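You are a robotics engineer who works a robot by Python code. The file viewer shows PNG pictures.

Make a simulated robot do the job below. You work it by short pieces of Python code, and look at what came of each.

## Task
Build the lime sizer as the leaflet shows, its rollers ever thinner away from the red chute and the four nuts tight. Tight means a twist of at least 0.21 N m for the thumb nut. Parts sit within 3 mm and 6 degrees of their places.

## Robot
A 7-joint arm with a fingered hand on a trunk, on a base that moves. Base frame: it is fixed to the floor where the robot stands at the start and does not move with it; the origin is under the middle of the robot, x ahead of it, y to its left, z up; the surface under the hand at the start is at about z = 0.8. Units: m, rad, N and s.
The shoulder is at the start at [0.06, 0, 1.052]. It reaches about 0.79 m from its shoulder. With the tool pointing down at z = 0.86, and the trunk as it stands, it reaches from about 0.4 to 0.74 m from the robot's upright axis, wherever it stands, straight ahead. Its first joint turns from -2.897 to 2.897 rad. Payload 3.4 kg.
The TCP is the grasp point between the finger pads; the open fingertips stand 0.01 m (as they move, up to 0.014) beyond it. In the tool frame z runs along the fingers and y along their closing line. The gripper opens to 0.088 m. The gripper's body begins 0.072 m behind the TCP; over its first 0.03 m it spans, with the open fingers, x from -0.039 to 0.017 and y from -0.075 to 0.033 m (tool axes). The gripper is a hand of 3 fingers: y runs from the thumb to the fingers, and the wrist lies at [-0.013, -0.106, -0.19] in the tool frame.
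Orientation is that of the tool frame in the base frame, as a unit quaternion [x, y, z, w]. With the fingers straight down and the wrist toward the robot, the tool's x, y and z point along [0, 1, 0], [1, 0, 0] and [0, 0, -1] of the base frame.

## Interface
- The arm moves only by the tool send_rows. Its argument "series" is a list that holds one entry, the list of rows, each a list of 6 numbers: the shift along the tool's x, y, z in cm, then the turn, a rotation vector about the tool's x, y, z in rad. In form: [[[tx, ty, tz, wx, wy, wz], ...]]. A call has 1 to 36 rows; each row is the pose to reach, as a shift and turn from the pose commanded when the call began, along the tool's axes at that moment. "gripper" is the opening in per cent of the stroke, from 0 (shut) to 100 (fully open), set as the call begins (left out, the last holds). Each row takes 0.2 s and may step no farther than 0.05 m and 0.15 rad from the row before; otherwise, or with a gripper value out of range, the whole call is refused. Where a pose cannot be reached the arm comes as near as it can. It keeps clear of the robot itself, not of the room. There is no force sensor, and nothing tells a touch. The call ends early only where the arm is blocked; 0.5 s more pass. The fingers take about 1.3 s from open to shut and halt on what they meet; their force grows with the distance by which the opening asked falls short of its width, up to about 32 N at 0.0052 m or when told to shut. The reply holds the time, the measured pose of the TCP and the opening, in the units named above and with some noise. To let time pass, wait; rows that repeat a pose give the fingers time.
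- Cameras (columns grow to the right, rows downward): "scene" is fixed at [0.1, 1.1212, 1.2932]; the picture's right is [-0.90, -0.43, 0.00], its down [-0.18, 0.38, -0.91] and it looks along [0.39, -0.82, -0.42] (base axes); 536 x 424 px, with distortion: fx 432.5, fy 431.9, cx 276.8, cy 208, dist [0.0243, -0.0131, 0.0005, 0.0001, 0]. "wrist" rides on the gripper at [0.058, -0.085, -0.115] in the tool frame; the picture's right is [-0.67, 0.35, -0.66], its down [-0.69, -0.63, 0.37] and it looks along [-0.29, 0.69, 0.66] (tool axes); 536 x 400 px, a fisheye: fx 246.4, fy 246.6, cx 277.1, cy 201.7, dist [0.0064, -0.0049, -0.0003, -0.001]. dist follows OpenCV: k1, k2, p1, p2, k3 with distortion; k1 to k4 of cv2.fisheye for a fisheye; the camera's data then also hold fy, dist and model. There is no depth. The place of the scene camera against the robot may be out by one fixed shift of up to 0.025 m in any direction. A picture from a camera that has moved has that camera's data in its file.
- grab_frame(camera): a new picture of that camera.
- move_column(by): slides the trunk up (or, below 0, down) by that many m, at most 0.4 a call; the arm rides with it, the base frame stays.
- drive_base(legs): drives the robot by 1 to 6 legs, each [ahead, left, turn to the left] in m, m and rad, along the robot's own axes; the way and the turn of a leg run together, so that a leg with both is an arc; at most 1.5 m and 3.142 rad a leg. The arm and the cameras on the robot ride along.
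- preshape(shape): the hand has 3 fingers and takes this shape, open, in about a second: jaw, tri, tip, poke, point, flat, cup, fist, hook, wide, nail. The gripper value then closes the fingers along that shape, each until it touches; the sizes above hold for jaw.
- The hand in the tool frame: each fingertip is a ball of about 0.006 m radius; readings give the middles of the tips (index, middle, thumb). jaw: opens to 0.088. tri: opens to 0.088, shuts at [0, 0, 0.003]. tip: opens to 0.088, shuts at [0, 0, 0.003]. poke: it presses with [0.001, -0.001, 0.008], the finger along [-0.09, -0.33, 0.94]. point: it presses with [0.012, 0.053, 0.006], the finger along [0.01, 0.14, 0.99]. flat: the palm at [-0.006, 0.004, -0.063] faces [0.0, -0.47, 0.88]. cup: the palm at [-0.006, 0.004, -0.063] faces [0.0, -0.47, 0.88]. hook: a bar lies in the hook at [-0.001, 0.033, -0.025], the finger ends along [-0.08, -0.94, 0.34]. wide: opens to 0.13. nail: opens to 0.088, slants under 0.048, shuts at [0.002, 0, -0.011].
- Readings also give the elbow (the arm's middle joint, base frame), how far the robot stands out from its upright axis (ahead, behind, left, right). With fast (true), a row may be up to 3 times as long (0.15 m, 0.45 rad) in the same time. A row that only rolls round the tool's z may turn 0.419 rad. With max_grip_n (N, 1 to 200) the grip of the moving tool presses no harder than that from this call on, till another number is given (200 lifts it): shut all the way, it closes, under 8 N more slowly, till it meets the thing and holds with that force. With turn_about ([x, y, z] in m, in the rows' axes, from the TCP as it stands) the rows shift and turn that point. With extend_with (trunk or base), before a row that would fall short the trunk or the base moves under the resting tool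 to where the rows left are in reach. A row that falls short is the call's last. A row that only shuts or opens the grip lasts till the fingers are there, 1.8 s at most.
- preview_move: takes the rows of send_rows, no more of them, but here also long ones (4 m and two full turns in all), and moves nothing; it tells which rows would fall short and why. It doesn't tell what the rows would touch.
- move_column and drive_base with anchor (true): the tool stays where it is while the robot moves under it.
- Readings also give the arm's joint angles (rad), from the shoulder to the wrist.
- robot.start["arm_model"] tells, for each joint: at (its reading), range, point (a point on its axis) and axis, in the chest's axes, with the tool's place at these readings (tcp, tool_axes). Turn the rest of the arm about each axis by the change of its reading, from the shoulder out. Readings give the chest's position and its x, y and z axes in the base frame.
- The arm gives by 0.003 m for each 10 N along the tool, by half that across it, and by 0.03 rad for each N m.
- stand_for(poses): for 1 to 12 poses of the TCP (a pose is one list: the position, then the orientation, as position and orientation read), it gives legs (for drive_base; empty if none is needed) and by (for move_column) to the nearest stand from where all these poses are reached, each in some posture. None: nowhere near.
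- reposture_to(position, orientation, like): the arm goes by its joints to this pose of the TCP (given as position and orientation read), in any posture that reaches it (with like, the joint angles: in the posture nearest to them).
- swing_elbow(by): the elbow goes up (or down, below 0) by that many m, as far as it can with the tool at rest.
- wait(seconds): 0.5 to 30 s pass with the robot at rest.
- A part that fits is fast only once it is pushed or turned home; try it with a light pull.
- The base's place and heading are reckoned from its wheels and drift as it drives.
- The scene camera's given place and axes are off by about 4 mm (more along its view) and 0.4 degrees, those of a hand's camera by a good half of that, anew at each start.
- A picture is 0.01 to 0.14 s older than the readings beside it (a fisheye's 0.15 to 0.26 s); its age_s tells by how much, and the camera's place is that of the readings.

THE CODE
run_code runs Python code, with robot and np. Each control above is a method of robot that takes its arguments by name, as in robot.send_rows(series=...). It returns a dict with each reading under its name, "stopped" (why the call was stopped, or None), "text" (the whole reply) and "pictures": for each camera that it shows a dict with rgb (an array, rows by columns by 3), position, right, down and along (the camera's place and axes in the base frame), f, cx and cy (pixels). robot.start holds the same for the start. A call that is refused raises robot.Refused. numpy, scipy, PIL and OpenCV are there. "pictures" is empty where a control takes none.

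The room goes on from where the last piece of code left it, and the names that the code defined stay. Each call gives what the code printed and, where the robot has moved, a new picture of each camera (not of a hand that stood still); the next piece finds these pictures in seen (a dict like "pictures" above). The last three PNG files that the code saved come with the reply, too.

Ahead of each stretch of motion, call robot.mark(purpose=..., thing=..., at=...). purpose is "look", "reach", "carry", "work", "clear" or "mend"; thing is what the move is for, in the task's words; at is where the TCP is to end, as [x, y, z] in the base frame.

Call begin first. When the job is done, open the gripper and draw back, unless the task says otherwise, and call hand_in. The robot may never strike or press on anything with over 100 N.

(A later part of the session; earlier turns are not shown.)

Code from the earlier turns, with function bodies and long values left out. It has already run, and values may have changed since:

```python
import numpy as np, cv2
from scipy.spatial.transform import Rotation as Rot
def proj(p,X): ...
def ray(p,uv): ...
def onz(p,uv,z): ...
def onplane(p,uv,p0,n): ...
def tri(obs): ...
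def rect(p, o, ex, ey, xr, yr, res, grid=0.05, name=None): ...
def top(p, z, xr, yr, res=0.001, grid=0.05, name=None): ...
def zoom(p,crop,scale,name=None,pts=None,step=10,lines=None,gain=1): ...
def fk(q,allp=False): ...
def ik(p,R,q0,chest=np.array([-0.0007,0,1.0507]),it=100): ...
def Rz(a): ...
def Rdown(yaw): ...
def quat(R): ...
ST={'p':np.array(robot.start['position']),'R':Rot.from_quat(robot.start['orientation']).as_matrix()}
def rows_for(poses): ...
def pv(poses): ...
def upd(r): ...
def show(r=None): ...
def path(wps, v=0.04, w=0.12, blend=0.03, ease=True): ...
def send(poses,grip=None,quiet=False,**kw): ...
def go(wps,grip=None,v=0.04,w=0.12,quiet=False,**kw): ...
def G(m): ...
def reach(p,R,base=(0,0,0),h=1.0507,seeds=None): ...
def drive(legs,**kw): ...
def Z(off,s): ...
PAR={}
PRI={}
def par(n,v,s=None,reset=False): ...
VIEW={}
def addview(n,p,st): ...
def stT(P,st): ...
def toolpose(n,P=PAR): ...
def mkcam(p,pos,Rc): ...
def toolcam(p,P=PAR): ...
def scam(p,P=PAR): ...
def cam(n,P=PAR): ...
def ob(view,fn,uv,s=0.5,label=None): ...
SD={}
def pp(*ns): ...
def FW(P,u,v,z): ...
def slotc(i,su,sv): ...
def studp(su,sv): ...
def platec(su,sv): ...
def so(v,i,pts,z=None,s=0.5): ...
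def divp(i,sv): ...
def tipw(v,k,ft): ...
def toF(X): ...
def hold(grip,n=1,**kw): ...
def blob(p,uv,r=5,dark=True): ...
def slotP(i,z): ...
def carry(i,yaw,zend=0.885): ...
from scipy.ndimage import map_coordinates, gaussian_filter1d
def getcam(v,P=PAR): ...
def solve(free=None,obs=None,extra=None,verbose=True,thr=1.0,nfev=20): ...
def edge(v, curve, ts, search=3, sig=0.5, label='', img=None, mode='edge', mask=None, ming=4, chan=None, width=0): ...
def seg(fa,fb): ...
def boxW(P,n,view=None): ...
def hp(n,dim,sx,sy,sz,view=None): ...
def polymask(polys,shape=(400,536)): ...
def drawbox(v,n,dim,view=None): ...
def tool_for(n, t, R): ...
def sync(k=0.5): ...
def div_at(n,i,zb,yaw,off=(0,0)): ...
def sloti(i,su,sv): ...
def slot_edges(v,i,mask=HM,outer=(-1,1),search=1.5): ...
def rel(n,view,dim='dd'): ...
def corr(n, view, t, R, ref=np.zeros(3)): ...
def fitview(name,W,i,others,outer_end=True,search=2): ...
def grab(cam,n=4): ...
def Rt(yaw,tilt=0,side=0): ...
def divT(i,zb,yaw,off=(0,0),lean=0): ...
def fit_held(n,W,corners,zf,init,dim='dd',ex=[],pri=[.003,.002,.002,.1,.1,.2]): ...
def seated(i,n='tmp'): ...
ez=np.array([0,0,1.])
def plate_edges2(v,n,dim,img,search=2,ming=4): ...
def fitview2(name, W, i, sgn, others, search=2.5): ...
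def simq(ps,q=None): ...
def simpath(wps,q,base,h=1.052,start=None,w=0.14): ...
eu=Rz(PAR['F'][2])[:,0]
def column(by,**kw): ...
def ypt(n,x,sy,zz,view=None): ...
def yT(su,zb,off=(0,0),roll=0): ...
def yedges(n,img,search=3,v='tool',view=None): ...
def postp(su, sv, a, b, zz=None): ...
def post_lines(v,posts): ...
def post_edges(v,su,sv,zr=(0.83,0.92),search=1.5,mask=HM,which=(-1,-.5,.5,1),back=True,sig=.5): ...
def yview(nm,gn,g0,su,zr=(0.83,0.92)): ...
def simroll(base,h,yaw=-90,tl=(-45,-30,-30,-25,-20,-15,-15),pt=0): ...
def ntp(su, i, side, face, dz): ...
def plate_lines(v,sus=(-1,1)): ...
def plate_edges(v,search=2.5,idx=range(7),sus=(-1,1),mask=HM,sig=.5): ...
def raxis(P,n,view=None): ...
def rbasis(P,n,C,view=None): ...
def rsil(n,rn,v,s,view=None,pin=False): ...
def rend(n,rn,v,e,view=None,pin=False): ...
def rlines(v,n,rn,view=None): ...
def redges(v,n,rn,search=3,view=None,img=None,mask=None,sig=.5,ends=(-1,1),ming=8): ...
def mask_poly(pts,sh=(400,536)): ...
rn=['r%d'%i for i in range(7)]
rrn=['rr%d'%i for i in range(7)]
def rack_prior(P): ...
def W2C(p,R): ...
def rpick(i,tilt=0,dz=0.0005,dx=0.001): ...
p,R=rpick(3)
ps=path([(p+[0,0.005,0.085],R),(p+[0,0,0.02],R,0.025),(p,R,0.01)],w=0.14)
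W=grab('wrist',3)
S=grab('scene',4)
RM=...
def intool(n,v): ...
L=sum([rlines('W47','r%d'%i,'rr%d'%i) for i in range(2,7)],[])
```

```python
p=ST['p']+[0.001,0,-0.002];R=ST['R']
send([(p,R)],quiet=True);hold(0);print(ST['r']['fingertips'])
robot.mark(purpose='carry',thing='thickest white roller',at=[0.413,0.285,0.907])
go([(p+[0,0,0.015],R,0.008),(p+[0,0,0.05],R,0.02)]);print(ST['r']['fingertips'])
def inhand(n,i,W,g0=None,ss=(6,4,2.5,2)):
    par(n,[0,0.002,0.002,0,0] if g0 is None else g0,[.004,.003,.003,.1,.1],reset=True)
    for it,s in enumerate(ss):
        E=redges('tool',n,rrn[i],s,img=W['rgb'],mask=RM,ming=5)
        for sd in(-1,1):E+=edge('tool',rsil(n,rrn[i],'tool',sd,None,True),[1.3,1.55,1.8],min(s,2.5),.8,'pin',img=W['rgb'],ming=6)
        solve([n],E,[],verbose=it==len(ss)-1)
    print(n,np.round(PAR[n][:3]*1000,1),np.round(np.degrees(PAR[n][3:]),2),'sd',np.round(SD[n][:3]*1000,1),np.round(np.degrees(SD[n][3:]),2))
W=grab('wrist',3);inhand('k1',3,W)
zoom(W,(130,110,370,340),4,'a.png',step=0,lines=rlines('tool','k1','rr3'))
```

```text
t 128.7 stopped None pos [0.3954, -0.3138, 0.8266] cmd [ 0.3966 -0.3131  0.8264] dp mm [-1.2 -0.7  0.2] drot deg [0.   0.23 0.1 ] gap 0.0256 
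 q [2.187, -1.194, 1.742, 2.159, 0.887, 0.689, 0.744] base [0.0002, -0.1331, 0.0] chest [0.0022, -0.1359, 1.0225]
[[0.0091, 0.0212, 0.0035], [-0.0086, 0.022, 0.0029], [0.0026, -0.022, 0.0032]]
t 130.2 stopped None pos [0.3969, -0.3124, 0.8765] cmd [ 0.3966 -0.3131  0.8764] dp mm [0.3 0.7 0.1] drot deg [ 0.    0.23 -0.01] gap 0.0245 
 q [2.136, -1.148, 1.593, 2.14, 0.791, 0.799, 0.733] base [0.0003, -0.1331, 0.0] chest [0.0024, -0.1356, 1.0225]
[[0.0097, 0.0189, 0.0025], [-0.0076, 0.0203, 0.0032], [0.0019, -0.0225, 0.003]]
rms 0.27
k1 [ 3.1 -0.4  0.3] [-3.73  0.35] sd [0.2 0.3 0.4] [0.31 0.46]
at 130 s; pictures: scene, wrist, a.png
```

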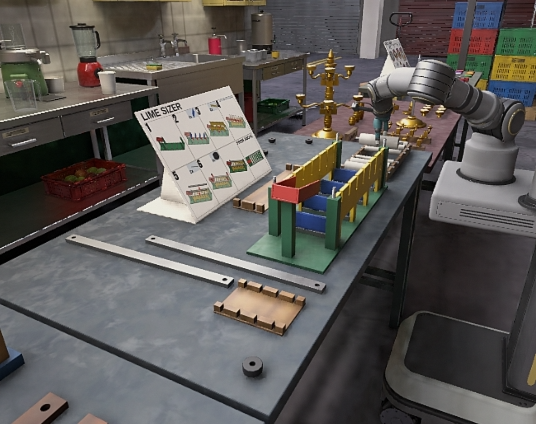

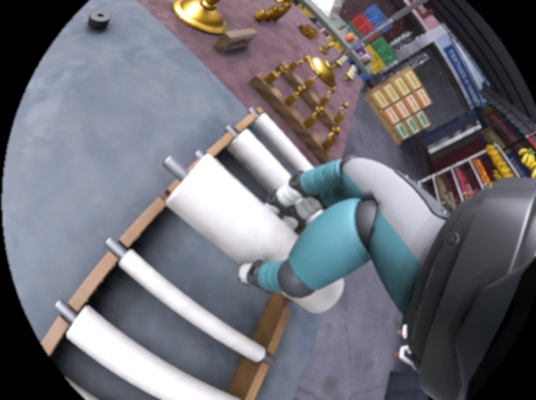

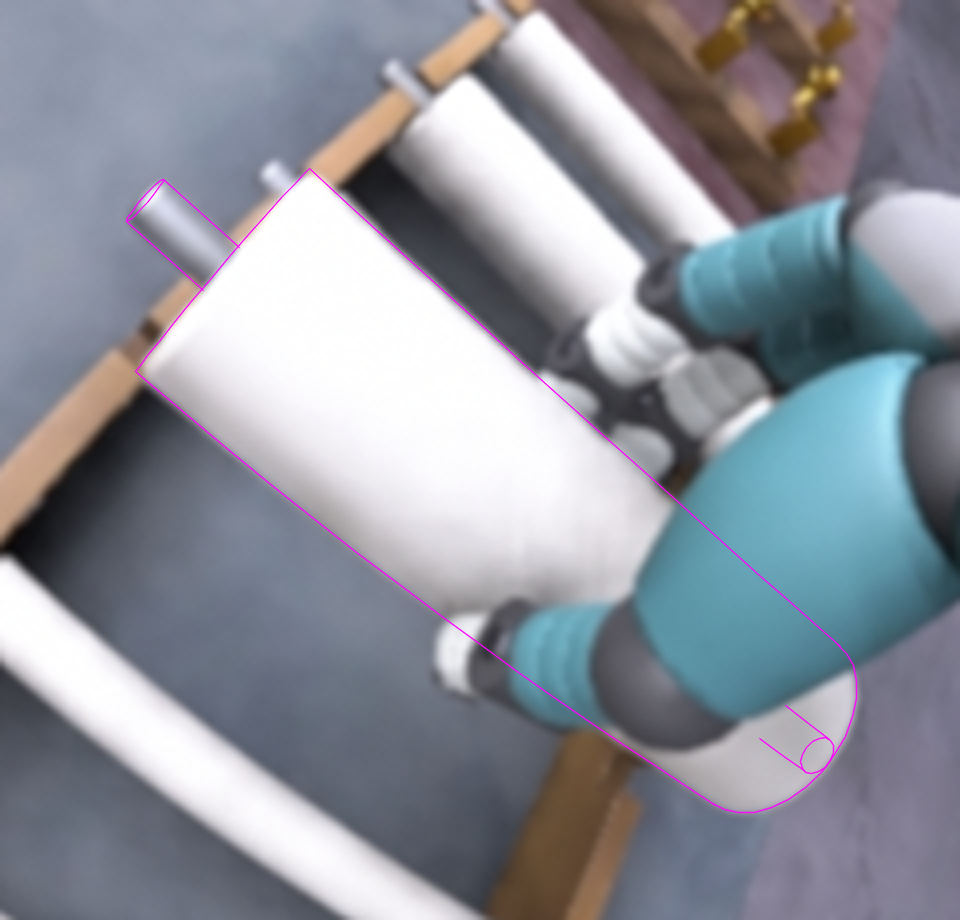

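```python
def rotto(a,b):
    x=np.cross(a,b);s=np.linalg.norm(x);return np.eye(3) if s<1e-9 else Rot.from_rotvec(x/s*np.arctan2(s,a@b)).as_matrix()
def notch(k,z=None,dv=0,du=0):
    a,b=[(ntp(su,k,0,0,1)(PAR)) for su in(-1,1)];ax=(b-a)/np.linalg.norm(b-a);c=(a+b)/2+[0,0,0.004]+du*ax+dv*np.cross(ez,ax)
    if z is not None:c[2]=z
    return c,ax
def rtool(n,c,ax,tilt):
    ch,ah=raxis(PAR,n);R0=Rt(-90,tilt);R=rotto(R0@ah,ax)@R0;return W2C(c-R@ch,R)
def rcorr(n,view,c,ax):
    cb,ab=raxis(PAR,n,view);D=rotto(ab,ax);tt,_=toolpose(view);R_,o=stT(PAR,ST['st'])
    return ST['p']+R_.T@(c+D@(tt-cb)-tt),R_.T@D@R_@ST['R']
def rrel(n,view):
    c,a=raxis(PAR,n,view);return np.array([toF(c+s*0.07*a) for s in(-1,1)])
def rview(nm,n,i,g0,idx=range(0,5),show=True,extra=None):
    W=grab('wrist',3);addview(nm,W,ST['st']);PRI['v_'+nm]=(np.zeros(6),np.array([.002]*3+[.003]*3))
    inhand(n,i,W,g0,ss=(4,2.5,2))
    m=RM.copy().astype(np.uint8);pts=np.vstack(rlines('tool',n,rrn[i]));cv2.fillConvexPoly(m,cv2.convexHull(pts.astype(np.int32)),1);m=cv2.dilate(m,np.ones((7,7),np.uint8)).astype(bool)
    for it,s in enumerate((6,4,2.5,2)):
        E=plate_edges(nm,s,idx=idx,mask=m)+(extra(nm,s,m) if extra else [])
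        solve(['v_'+nm],E,[],verbose=it==3,thr=2)
    print(PAR['v_'+nm],SD['v_'+nm]);print(rrel(n,nm))
    if show:zoom(W,(0,0,536,400),2,'a.png',step=0,lines=plate_lines(nm)+rlines('tool',n,rrn[i]))
    return W
print(notch(0))
c,ax=notch(0,0.952,dv=-0.010);pH,RH=rtool('k1',c,ax,-52);print(pH)
_,R1=rtool('k1',c,ax,-10);_,R2=rtool('k1',c,ax,-40)
ps=path([((0.399,-0.27,0.95),ST['R']),((0.402,-0.16,0.99),R1),((pH[0],0.19,0.99),R2),(pH+[0,-0.008,0.01],RH,0.03),(pH,RH,0.008)],v=0.045);ps.append(ps[-1]);print(len(ps));simq(ps);print(pv(ps))
```

```text
(array([0.4131, 0.285 , 0.9064]), array([ 0.9997, -0.0238,  0.    ]))
[0.413  0.2767 0.9519]
19
sim: q end [ 1.61 -1.15  1.63  1.34  1.42  1.58  1.85] max err 0.0001 elbow end [0.106 0.102 1.126] min elbow z 1.126 max step 0.15
every row is in reach
fingertips at the last pose, as now bent (base frame): [[0.421, 0.266, 0.935], [0.403, 0.266, 0.934], [0.415, 0.292, 0.968]]
at 130 s; pictures: scene, wrist
```

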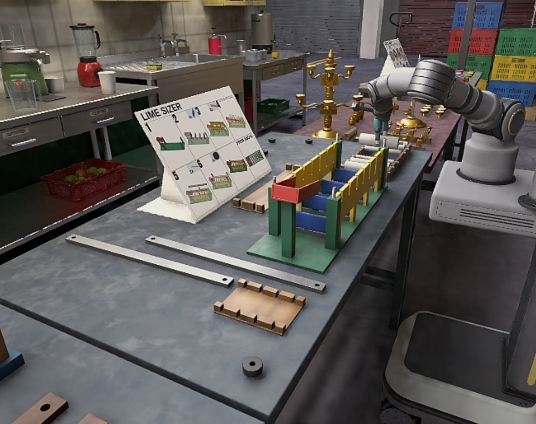

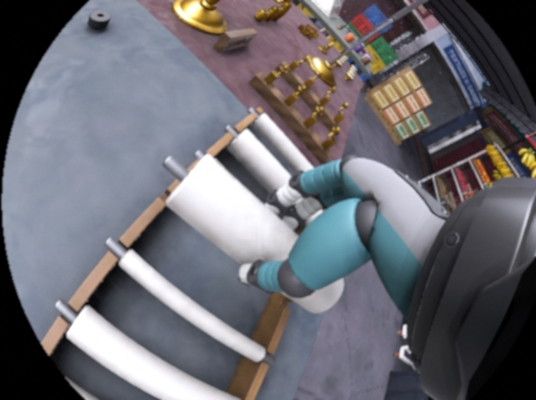

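```python
send(ps)
W=rview('W48','k2',3,PAR['k1'])
S=grab('scene',3);zoom(S,(240,90,400,250),6,'b.png',step=0)
```

```text
t 134.5 stopped None pos [0.4124, 0.2767, 0.9512] cmd [0.413  0.2767 0.9519] dp mm [-0.6  0.  -0.7] drot deg [-0.28  0.01  0.12] gap 0.0251 
 q [1.613, -1.134, 1.646, 1.335, 1.391, 1.578, 1.855] base [0.0002, -0.1331, 0.0] chest [0.0014, -0.1333, 1.0216]
rms 0.829
   edge tool pin 2 1.34 0.13
   edge tool pin 2 0.82 0.94
k2 [ 4.3  0.5 -2.4] [-4.72 -0.32] sd [0.6 0.7 1.1] [1.33 1.75]
rms 0.432
   edge W48 bot-1 3 1 1.31 0.0
   edge W48 bot-1 4 1 1.41 0.0
[ 0.0016  0.0021  0.001  -0.0005  0.0011  0.0001] [0.0002 0.0002 0.0005 0.0025 0.0025 0.001 ]
[[-0.0682  0.1506  0.9525]
 [ 0.0718  0.1521  0.9549]]
at 134 s; pictures: scene, wrist, a.png, b.png
```

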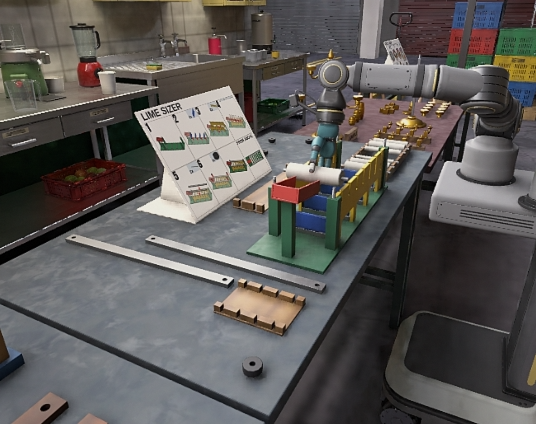

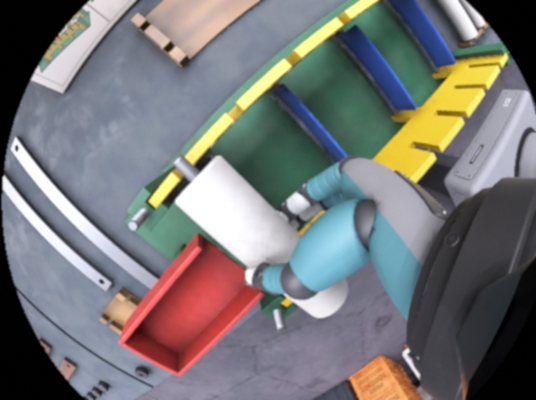

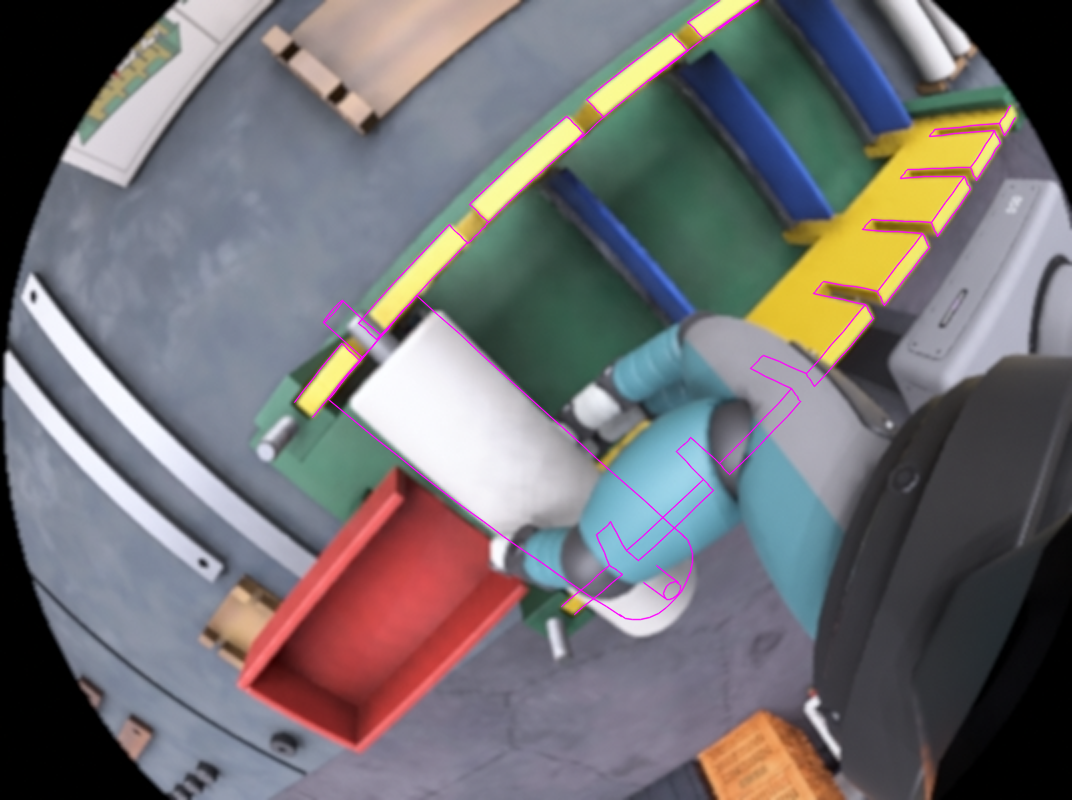

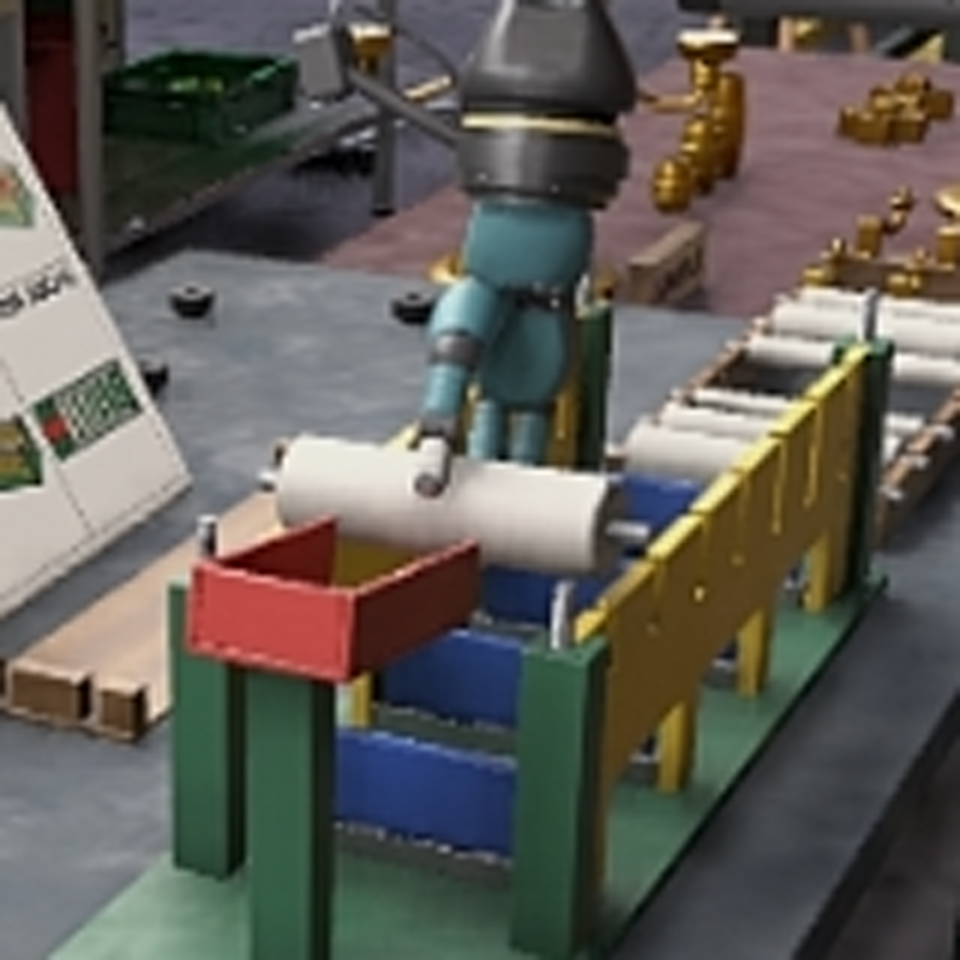

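```python
from scipy.optimize import minimize
def rscore(x,i,gx,gy,n='tmp'):
    P=dict(PAR);P[n]=x;c=getcam('tool');s=0
    cs=[(rsil(n,rrn[i],'tool',sd),np.linspace(-.95,.95,30),sd) for sd in(-1,1)]+[(rend(n,rrn[i],'tool',e),np.linspace(-1.2,1.2,14),e) for e in(-1,1)]
    ctr=proj(c,raxis(P,n)[0])
    for f,t,_ in cs:
        U=proj(c,f(P,t));T=proj(c,f(P,t+1e-3))-U;T/=np.linalg.norm(T,axis=1)[:,None];N=np.c_[-T[:,1],T[:,0]]
        N*=np.sign(((U-ctr)*N).sum(1).mean());ok=~RM[np.clip(U[:,1].astype(int),0,399),np.clip(U[:,0].astype(int),0,535)]
        g=-(map_coordinates(gx,[U[:,1],U[:,0]],order=1)*N[:,0]+map_coordinates(gy,[U[:,1],U[:,0]],order=1)*N[:,1])
        s+=(np.tanh(g/12)*ok).sum()
    return s
def coarse(i,W,g0):
    im=W['rgb'].astype(float).min(2);best=None
    import itertools
    G_=[(cv2.GaussianBlur(im,(0,0),s),s) for s in(3,1.5)];G_=[(np.gradient(a,axis=1)*s,np.gradient(a,axis=0)*s) for a,s in G_]
    sc=np.array([.001]*3+[.02]*2)
    for dy,dp in((0,0),(0,.09),(0,-.09),(.09,0),(-.09,0)):
        x=np.array(g0,float)+[0,0,0,dy,dp]
        for gx,gy in G_:
            r=minimize(lambda z:-rscore(z*sc,i,gx,gy)+0.02*np.sum((z[:3]-[1,.5,1])**2),x/sc,method='Nelder-Mead',options=dict(maxfev=220,initial_simplex=x/sc+np.vstack([np.zeros(5),np.eye(5)*1.5])));x=r.x*sc
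        if best is None or r.fun<best[0]:best=(r.fun,x)
    return best[1]
import time;t0=time.time()
g=coarse(3,W,PAR['k1']);print(g,time.time()-t0)
inhand('k2',3,W,g,ss=(2.5,2,2));print(rrel('k2','W48'))
addview('S48',S,2)
zoom(W,(110,110,370,350),4,'a.png',step=0,lines=rlines('tool','k2','rr3')+plate_lines('W48'))
zoom(S,(270,150,360,210),10,'b.png',step=0,lines=rlines('S48','k2','rr3','W48')+plate_lines('S48'))
```

```text
[-0.0011  0.0017  0.0001  0.0121  0.0173] 6.259206056594849
rms 0.342
   edge tool pin 3 -1.09 0.64
k2 [-1.4  0.5 -1. ] [-0.8   0.02] sd [0.2 0.3 0.4] [0.33 0.41]
[[-0.0738  0.1545  0.956 ]
 [ 0.0661  0.1508  0.9504]]
at 134 s; pictures: a.png, b.png
```

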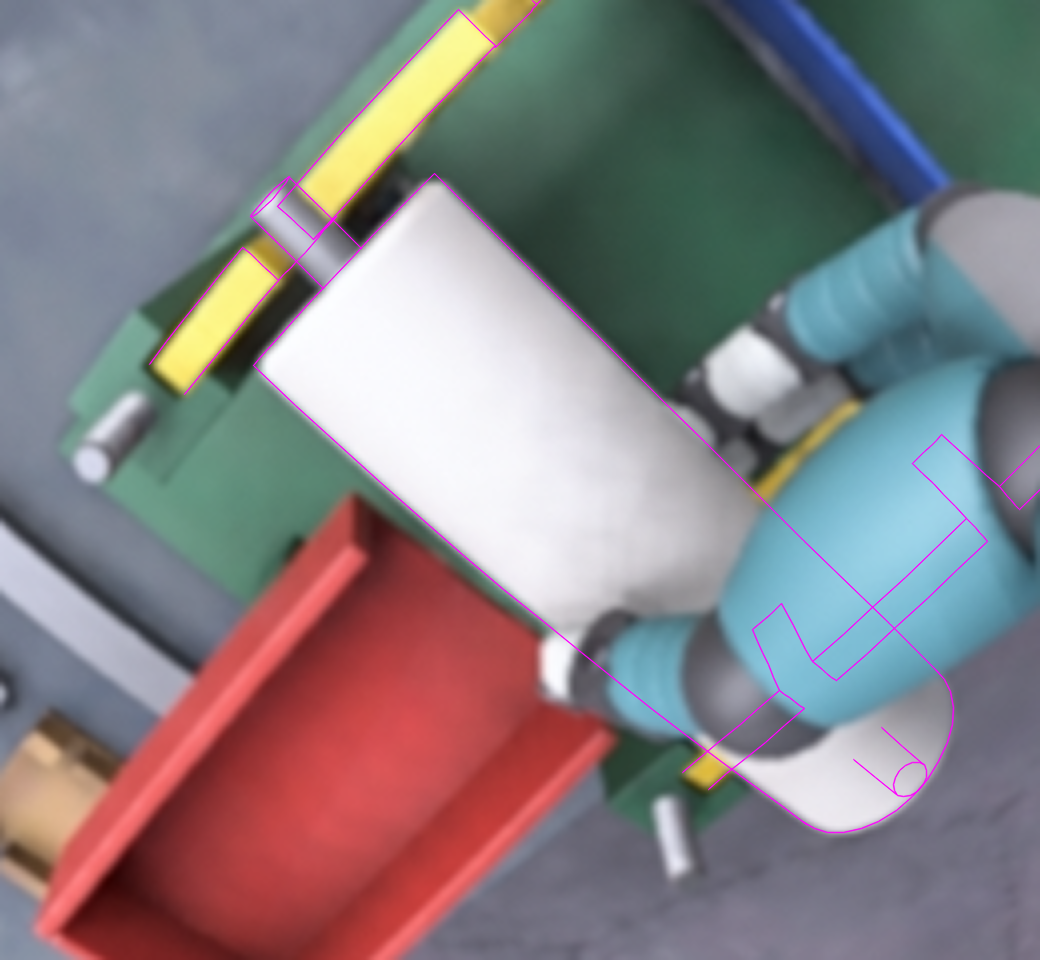

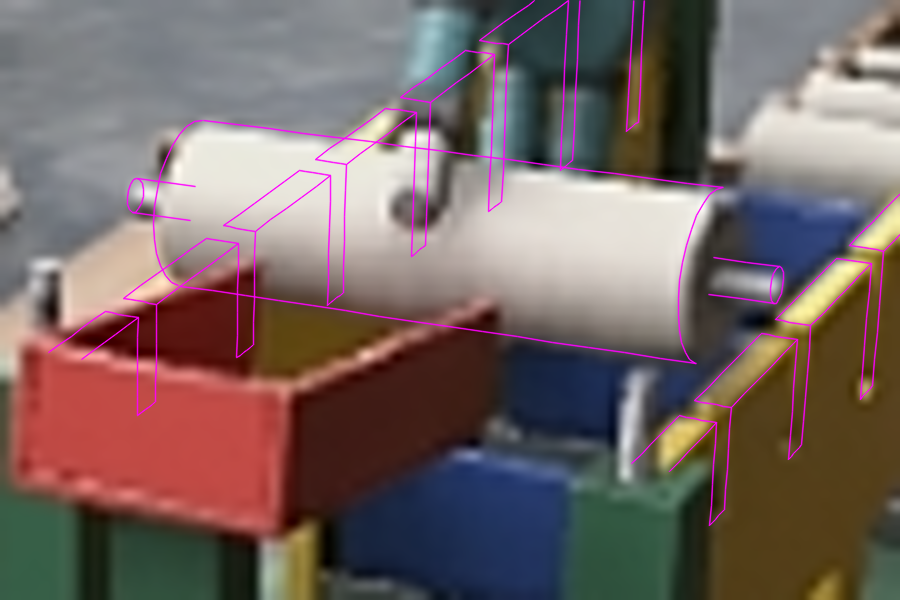

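```python
print(ST['r']['fingertips'])
def rview(nm,n,i,g0,idx=range(0,5),show=True,extra=None,co=True):
    W=grab('wrist',3);addview(nm,W,ST['st']);PRI['v_'+nm]=(np.zeros(6),np.array([.002]*3+[.003]*3))
    inhand(n,i,W,coarse(i,W,g0) if co else g0,ss=(3,2.5,2,2))
    m=RM.copy().astype(np.uint8);pts=np.vstack(rlines('tool',n,rrn[i]));cv2.fillConvexPoly(m,cv2.convexHull(pts.astype(np.int32)),1);m=cv2.dilate(m,np.ones((7,7),np.uint8)).astype(bool)
    for it,s in enumerate((6,4,2.5,2)):
        E=plate_edges(nm,s,idx=idx,mask=m)+(extra(nm,s,m) if extra else [])
        solve(['v_'+nm],E,[],verbose=it==3,thr=2.5)
    print(PAR['v_'+nm],SD['v_'+nm]);print(rrel(n,nm),ST['r']['fingertips'])
    if show:
        zoom(W,(0,0,536,400),2,'a.png',step=0,lines=plate_lines(nm)+rlines('tool',n,rrn[i]))
        S=grab('scene',3);addview('S'+nm,S,2);u,v=proj(cam('S'+nm),raxis(PAR,n,nm)[0]).astype(int)
        zoom(S,(u-50,v-35,u+50,v+35),9,'b.png',step=0,lines=rlines('S'+nm,n,rrn[i],nm))
    return W
p1,R1=rcorr('k2','W48',*notch(0,0.950,dv=-0.003));p2,R2=rcorr('k2','W48',*notch(0,0.9355));print(p1,p2)
ps=path([(p1,R1,0.006),(p2,R2,0.007)],w=0.03);ps.append(ps[-1]);send(ps)
W=rview('W49','k3',3,PAR['k2'])
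```

```text
[[-0.0001, 0.0208, 0.0029], [-0.0089, 0.0209, 0.0038], [-0.0007, -0.0222, 0.0013]]
[0.4171 0.2821 0.9487] [0.4172 0.2851 0.9342]
t 135.8 stopped None pos [0.4154, 0.2844, 0.9357] cmd [0.4172 0.2851 0.9342] dp mm [-1.8 -0.7  1.5] drot deg [0.21 0.12 0.03] gap 0.025 
 q [1.613, -1.166, 1.669, 1.337, 1.415, 1.518, 1.817] base [0.0002, -0.1331, 0.0] chest [0.0014, -0.1333, 1.0216]
rms 0.331
k3 [-0.7  0.4 -0.7] [4.05 0.27] sd [0.1 0.3 0.4] [0.38 0.45]
rms 0.484
[ 0.0009  0.003   0.0003  0.0001  0.0026 -0.0008] [0.0001 0.0003 0.0006 0.0026 0.0025 0.001 ]
[[-0.0685  0.1649  0.9417]
 [ 0.0711  0.1588  0.932 ]] [[0.0007, 0.0207, 0.0034], [-0.0111, 0.0206, 0.0027], [-0.0007, -0.0222, 0.0013]]
at 136 s; pictures: scene, wrist, a.png, b.png
```

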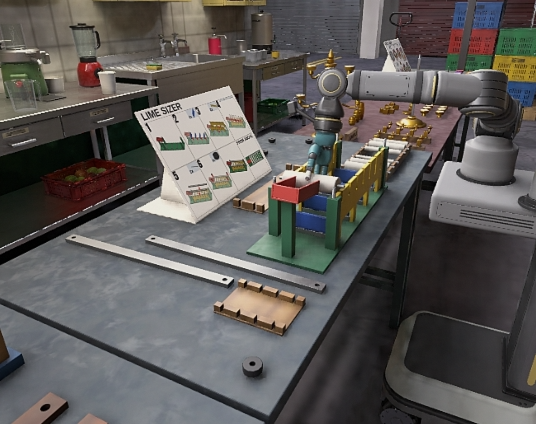

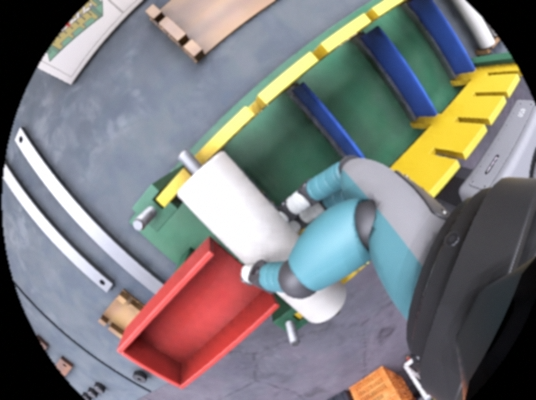

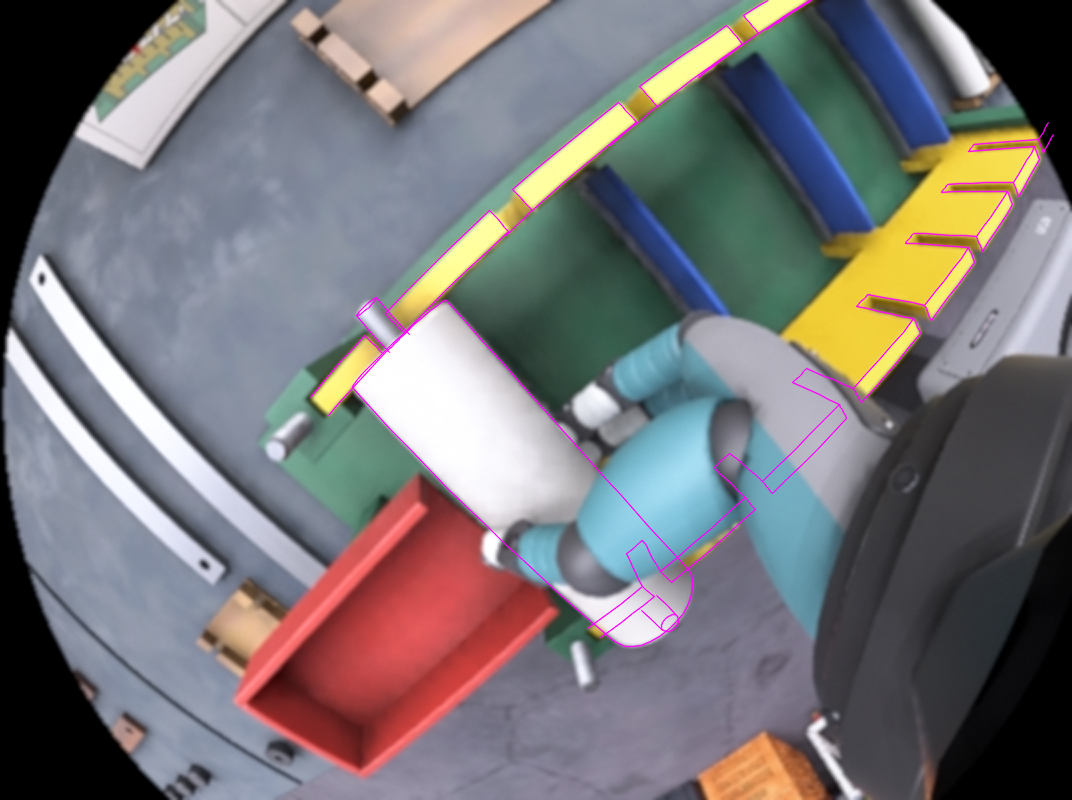

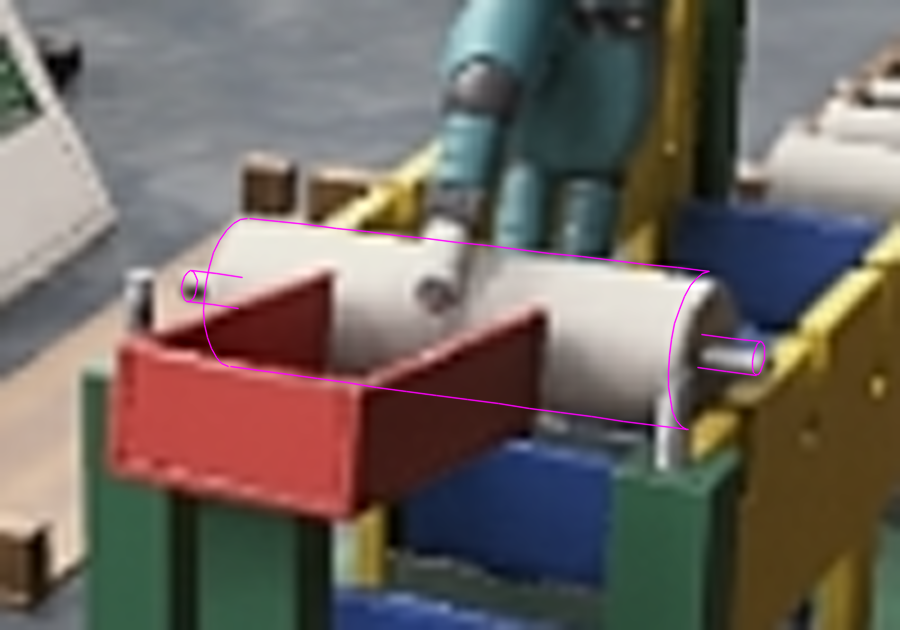

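```python
p1,R1=rcorr('k3','W49',*notch(0,0.9345));p2,R2=rcorr('k3','W49',*notch(0,0.924));print(p1,p2)
ps=path([(p1,R1,0.006),(p2,R2,0.004)],w=0.045,ease=False);ps.append(ps[-1]);send(ps)
W=rview('W50','k4',3,PAR['k3'])
```

```text
[0.4158 0.2845 0.9319] [0.4158 0.2845 0.9214]
t 137.2 stopped None pos [0.4152, 0.2846, 0.9214] cmd [0.4158 0.2845 0.9214] dp mm [-0.6  0.1 -0. ] drot deg [-0.1   0.24 -0.19] gap 0.0248 
 q [1.564, -1.185, 1.667, 1.407, 1.424, 1.443, 1.728] base [0.0002, -0.1331, 0.0] chest [0.0013, -0.1331, 1.0216]
rms 0.33
   edge tool pin 1 -1.49 0.0
k4 [-1.1  0.2 -0.9] [ 2.76 -0.83] sd [0.2 0.3 0.4] [0.36 0.42]
rms 0.557
   edge W50 lip1 1 1 1 -1.62 0.0
   edge W50 side1 4 -1 1 -1.62 0.0
[ 0.0006  0.0017  0.0004 -0.0008 -0.0005 -0.0003] [0.0001 0.0002 0.0003 0.0016 0.0025 0.0009]
[[-0.0699  0.1598  0.9208]
 [ 0.07    0.1603  0.9248]] [[0.0007, 0.0207, 0.0034], [-0.011, 0.0211, 0.0041], [-0.0024, -0.0213, 0.0016]]
at 137 s; pictures: scene, wrist, a.png, b.png
```

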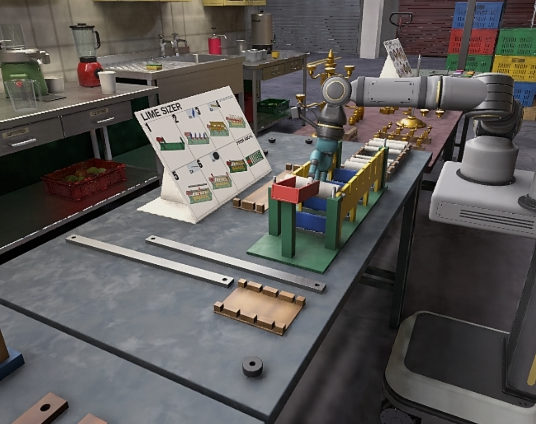

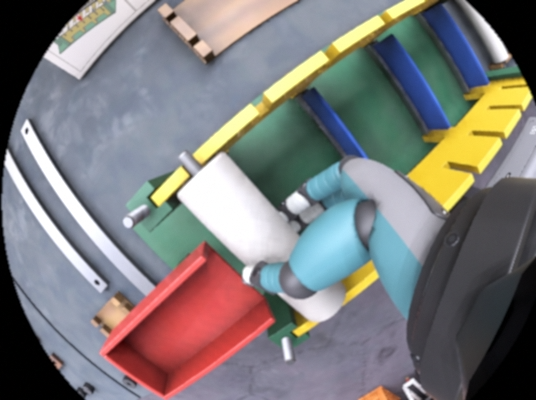

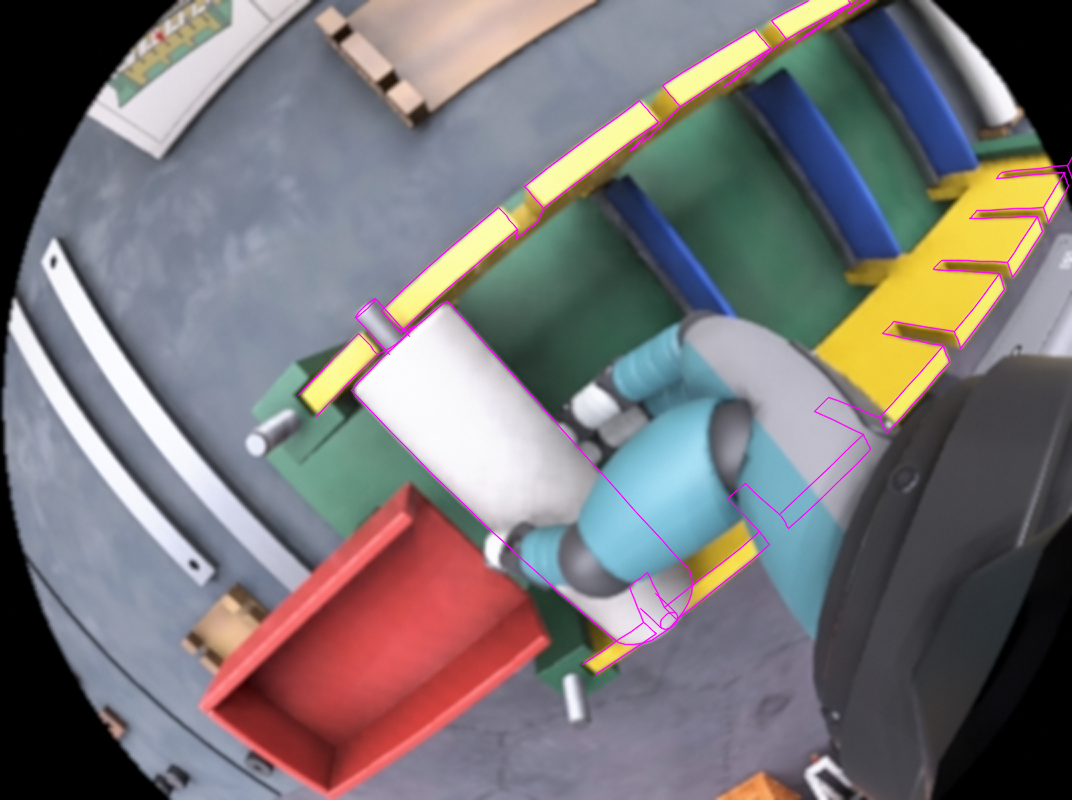

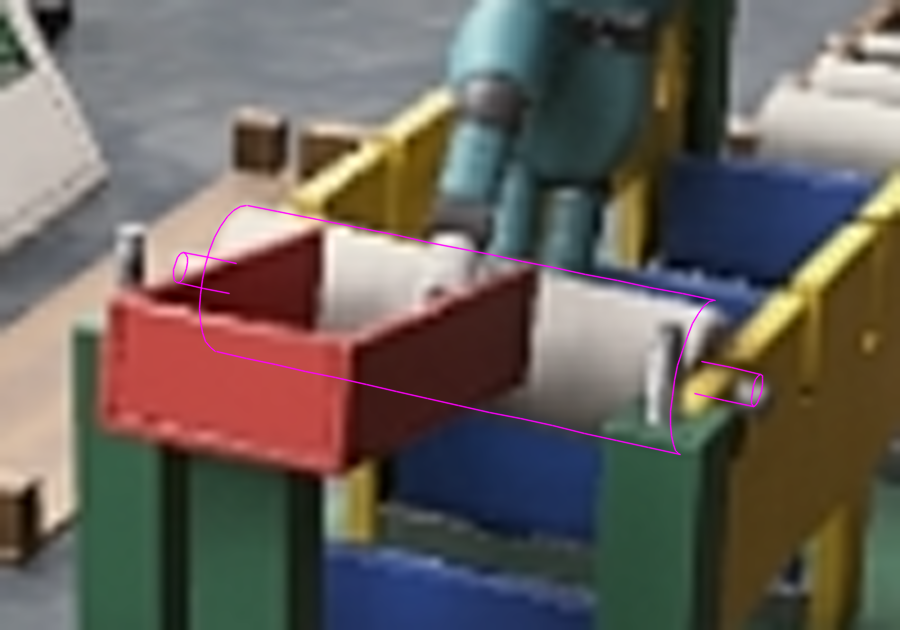

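```python
p1,R1=rcorr('k4','W50',*notch(0,0.9072,dv=-0.0003));print(p1)
ps=path([(p1,R1,0.005)],w=0.03,ease=False);send(ps)
robot.mark(purpose='clear',thing='thickest white roller',at=[0.41,0.2,0.99])
hold(G(0.047))
W=grab('wrist',3);addview('W51',W,2);S=grab('scene',3)
zoom(S,(270,150,360,210),10,'b.png',step=0)
Sx=VIEW['S48']['p'];t,R=toolpose('W48');c=cam('S48')
rect(c,t+R@np.array([0,-0.085,-0.115]),eu,ez,(0.08,-0.14)[::-1],(0.1,-0.16),0.0004,0.02,'a.png');print(t+R@np.array([0,-0.085,-0.115]),t+R@np.array([0.058,-0.085,-0.115]))
```

```text
[0.4157 0.2854 0.9058]
t 138.5 stopped None pos [0.4158, 0.2855, 0.907] cmd [0.4157 0.2854 0.9058] dp mm [0.1 0.1 1.2] drot deg [-0.17  0.08 -0.05] gap 0.0248 
 q [1.585, -1.22, 1.681, 1.395, 1.457, 1.456, 1.719] base [0.0002, -0.1331, 0.0] chest [0.0014, -0.1333, 1.0215]
t 139.9 stopped None pos [0.4169, 0.2841, 0.9058] cmd [0.4157 0.2854 0.9058] dp mm [ 1.2 -1.3 -0. ] drot deg [-0.17 -0.13  0.1 ] gap 0.046 
 q [1.583, -1.22, 1.681, 1.4, 1.457, 1.454, 1.716] base [0.0002, -0.1332, 0.0] chest [0.0012, -0.1337, 1.0215]
[0.415  0.24   1.0907] [0.4728 0.2361 1.0878]
at 140 s; pictures: scene, wrist, b.png, a.png
```

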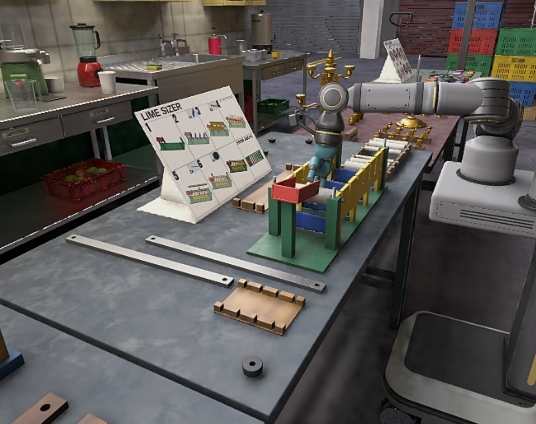

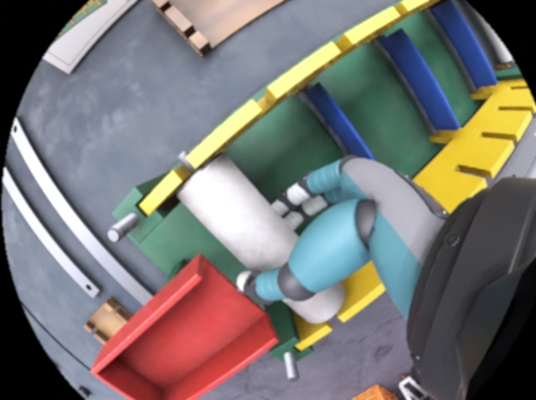

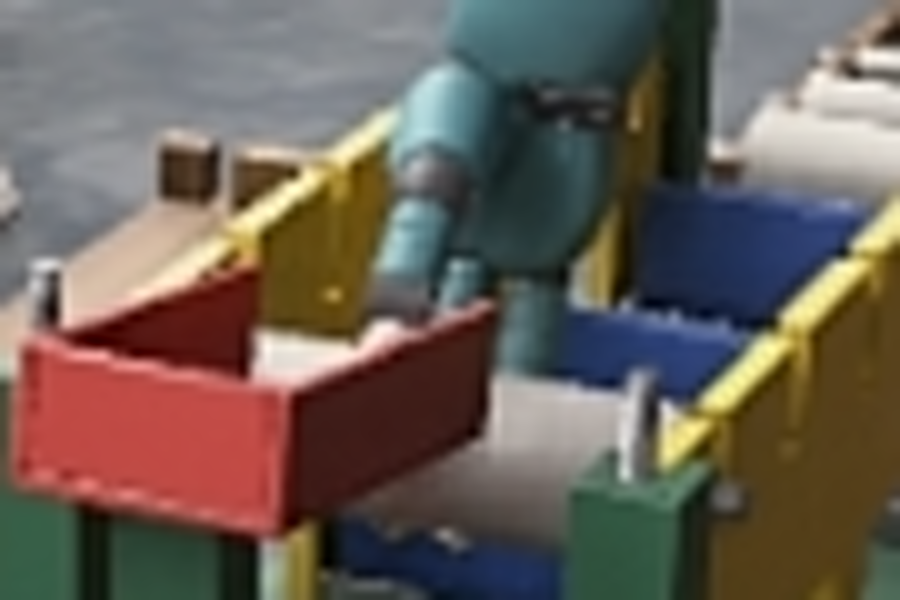

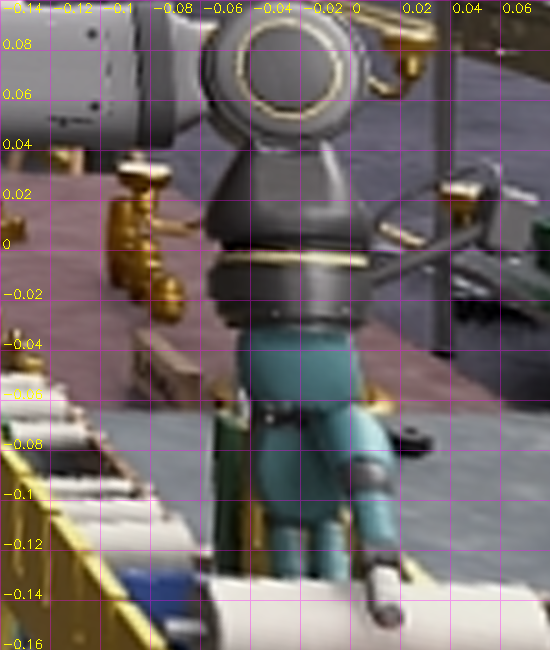

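```python
Wv=VIEW['W51']['p'];c=toolcam(Wv);print(ST['r']['fingertips'])
rect(c,[0.006,0,0],[0,1,0],[0,0,1],(-0.07,0.08),(-0.09,0.03),0.00015,0.01,'a.png')
zoom(Wv,(220,140,400,320),5,'b.png',pts=proj(c,np.array(ST['r']['fingertips'])))
```

```text
[[0.0048, 0.0302, 0.0033], [-0.0095, 0.0291, 0.0031], [-0.0008, -0.0282, 0.0014]]
at 140 s; pictures: a.png, b.png
```

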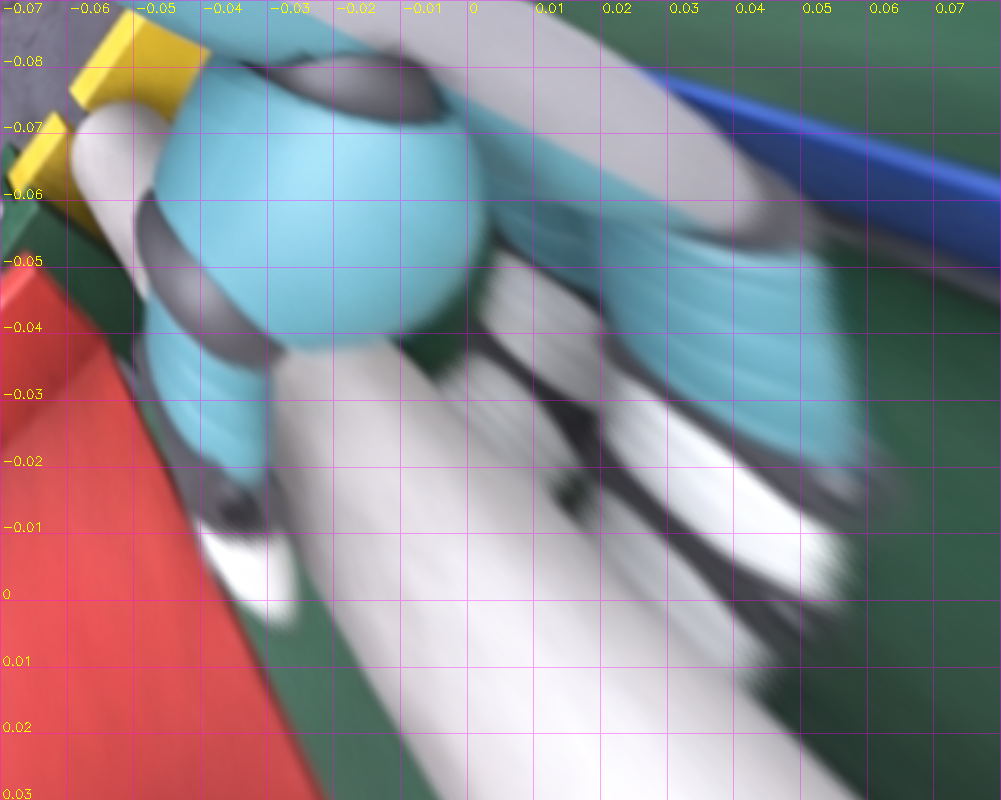

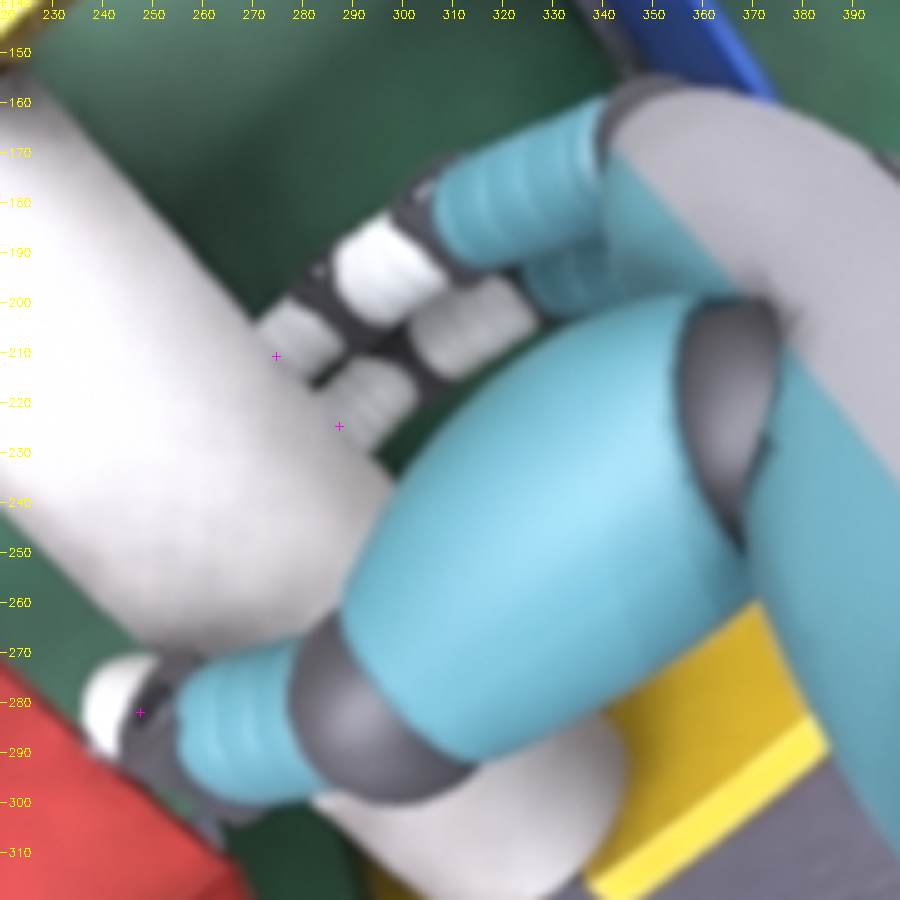

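```python
BP=-PAR['v_W47'][:3].copy();BN=-np.mean([PAR['v_W4%d'%k][:3] for k in(8,9)]+[PAR['v_W50'][:3]],0)
def to_hover(i,tilt,out=0.035,zt=0.985,hv=0.035):
    p0,R0=ST['p'].copy(),ST['R'];p,R=rpick(i,tilt);p=p+BP
    a=p0-out*R0[:,2];Rm=Rot.from_rotvec(0.3*Rot.from_matrix(R@R0.T).as_rotvec()).as_matrix()@R0
    b=np.r_[a[0],a[1]-0.025,zt-0.01]
    wps=[(a,R0,0.02),(b,Rm)]
    if b[1]>-0.09:wps.append(((p[0]+0.002,-0.11,zt),R))
    wps+=[(p-0.10*R[:,2]+[0,0,0.0],R),(p-hv*R[:,2],R,0.03)]
    ps=path(wps,v=0.045);ps.append(ps[-1]);return ps
def hview(nm,i,others):
    W=grab('wrist',3);addview(nm,W,ST['st']);PRI['v_'+nm]=(np.r_[-BP,0,0,0],np.array([.002]*3+[.003]*3));PAR['v_'+nm]=PRI['v_'+nm][0].copy()
    for it,s in enumerate((5,3,2)):
        E=[]
        for j in others:E+=redges(nm,rn[j],rrn[j],s,mask=RM,ends=(1,),ming=6,sig=.5 if j==i else 1.)
        solve(['v_'+nm],E,[],verbose=it==2)
    print(PAR['v_'+nm],intool(rn[i],nm))
    zoom(W,(0,0,536,400),2,'a.png',step=0,lines=sum([rlines(nm,rn[j],rrn[j]) for j in others],[]));return W
ps=to_hover(1,-10);simq(ps);print(len(ps),np.round([p for p,_ in ps],3))
```

```text
sim: q end [ 1.93 -1.17  1.58  2.16  0.89  1.01  0.83] max err 0.0 elbow end [0.178 0.079 1.122] min elbow z 1.112 max step 0.11
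19 [[ 0.416  0.277  0.912]
 [ 0.416  0.262  0.924]
 [ 0.415  0.249  0.945]
 [ 0.415  0.236  0.968]
 [ 0.414  0.201  0.976]
 [ 0.413  0.158  0.977]
 [ 0.412  0.113  0.978]
 [ 0.41   0.07   0.98 ]
 [ 0.409  0.028  0.981]
 [ 0.407 -0.015  0.982]
 [ 0.406 -0.058  0.983]
 [ 0.404 -0.101  0.985]
 [ 0.403 -0.14   0.969]
 [ 0.403 -0.178  0.949]
 [ 0.402 -0.215  0.929]
 [ 0.402 -0.222  0.903]
 [ 0.402 -0.217  0.875]
 [ 0.402 -0.214  0.86 ]
 [ 0.402 -0.214  0.86 ]]
at 140 s; pictures: none, as the robot has not moved
```

```python
robot.mark(purpose='reach',thing='26 mm white roller',at=[0.401,-0.208,0.826])
send(ps)
W=hview('W52',1,[0,1,2,4])
```

```text
t 144.0 stopped None pos [0.4026, -0.2149, 0.8559] cmd [ 0.402  -0.214   0.8597] dp mm [ 0.6 -0.9 -3.8] drot deg [ 0.1   0.28 -0.03] gap 0.0471 
 q [1.944, -1.087, 1.623, 2.152, 0.799, 0.949, 0.895] base [0.0002, -0.1331, 0.0] chest [0.0016, -0.1353, 1.022]
rms 0.416
[-0.003   0.0025  0.0051 -0.0006  0.0002  0.0003] [-0.0018 -0.0016  0.0341 -0.0037 -0.0043]
at 144 s; pictures: scene, wrist, a.png
```

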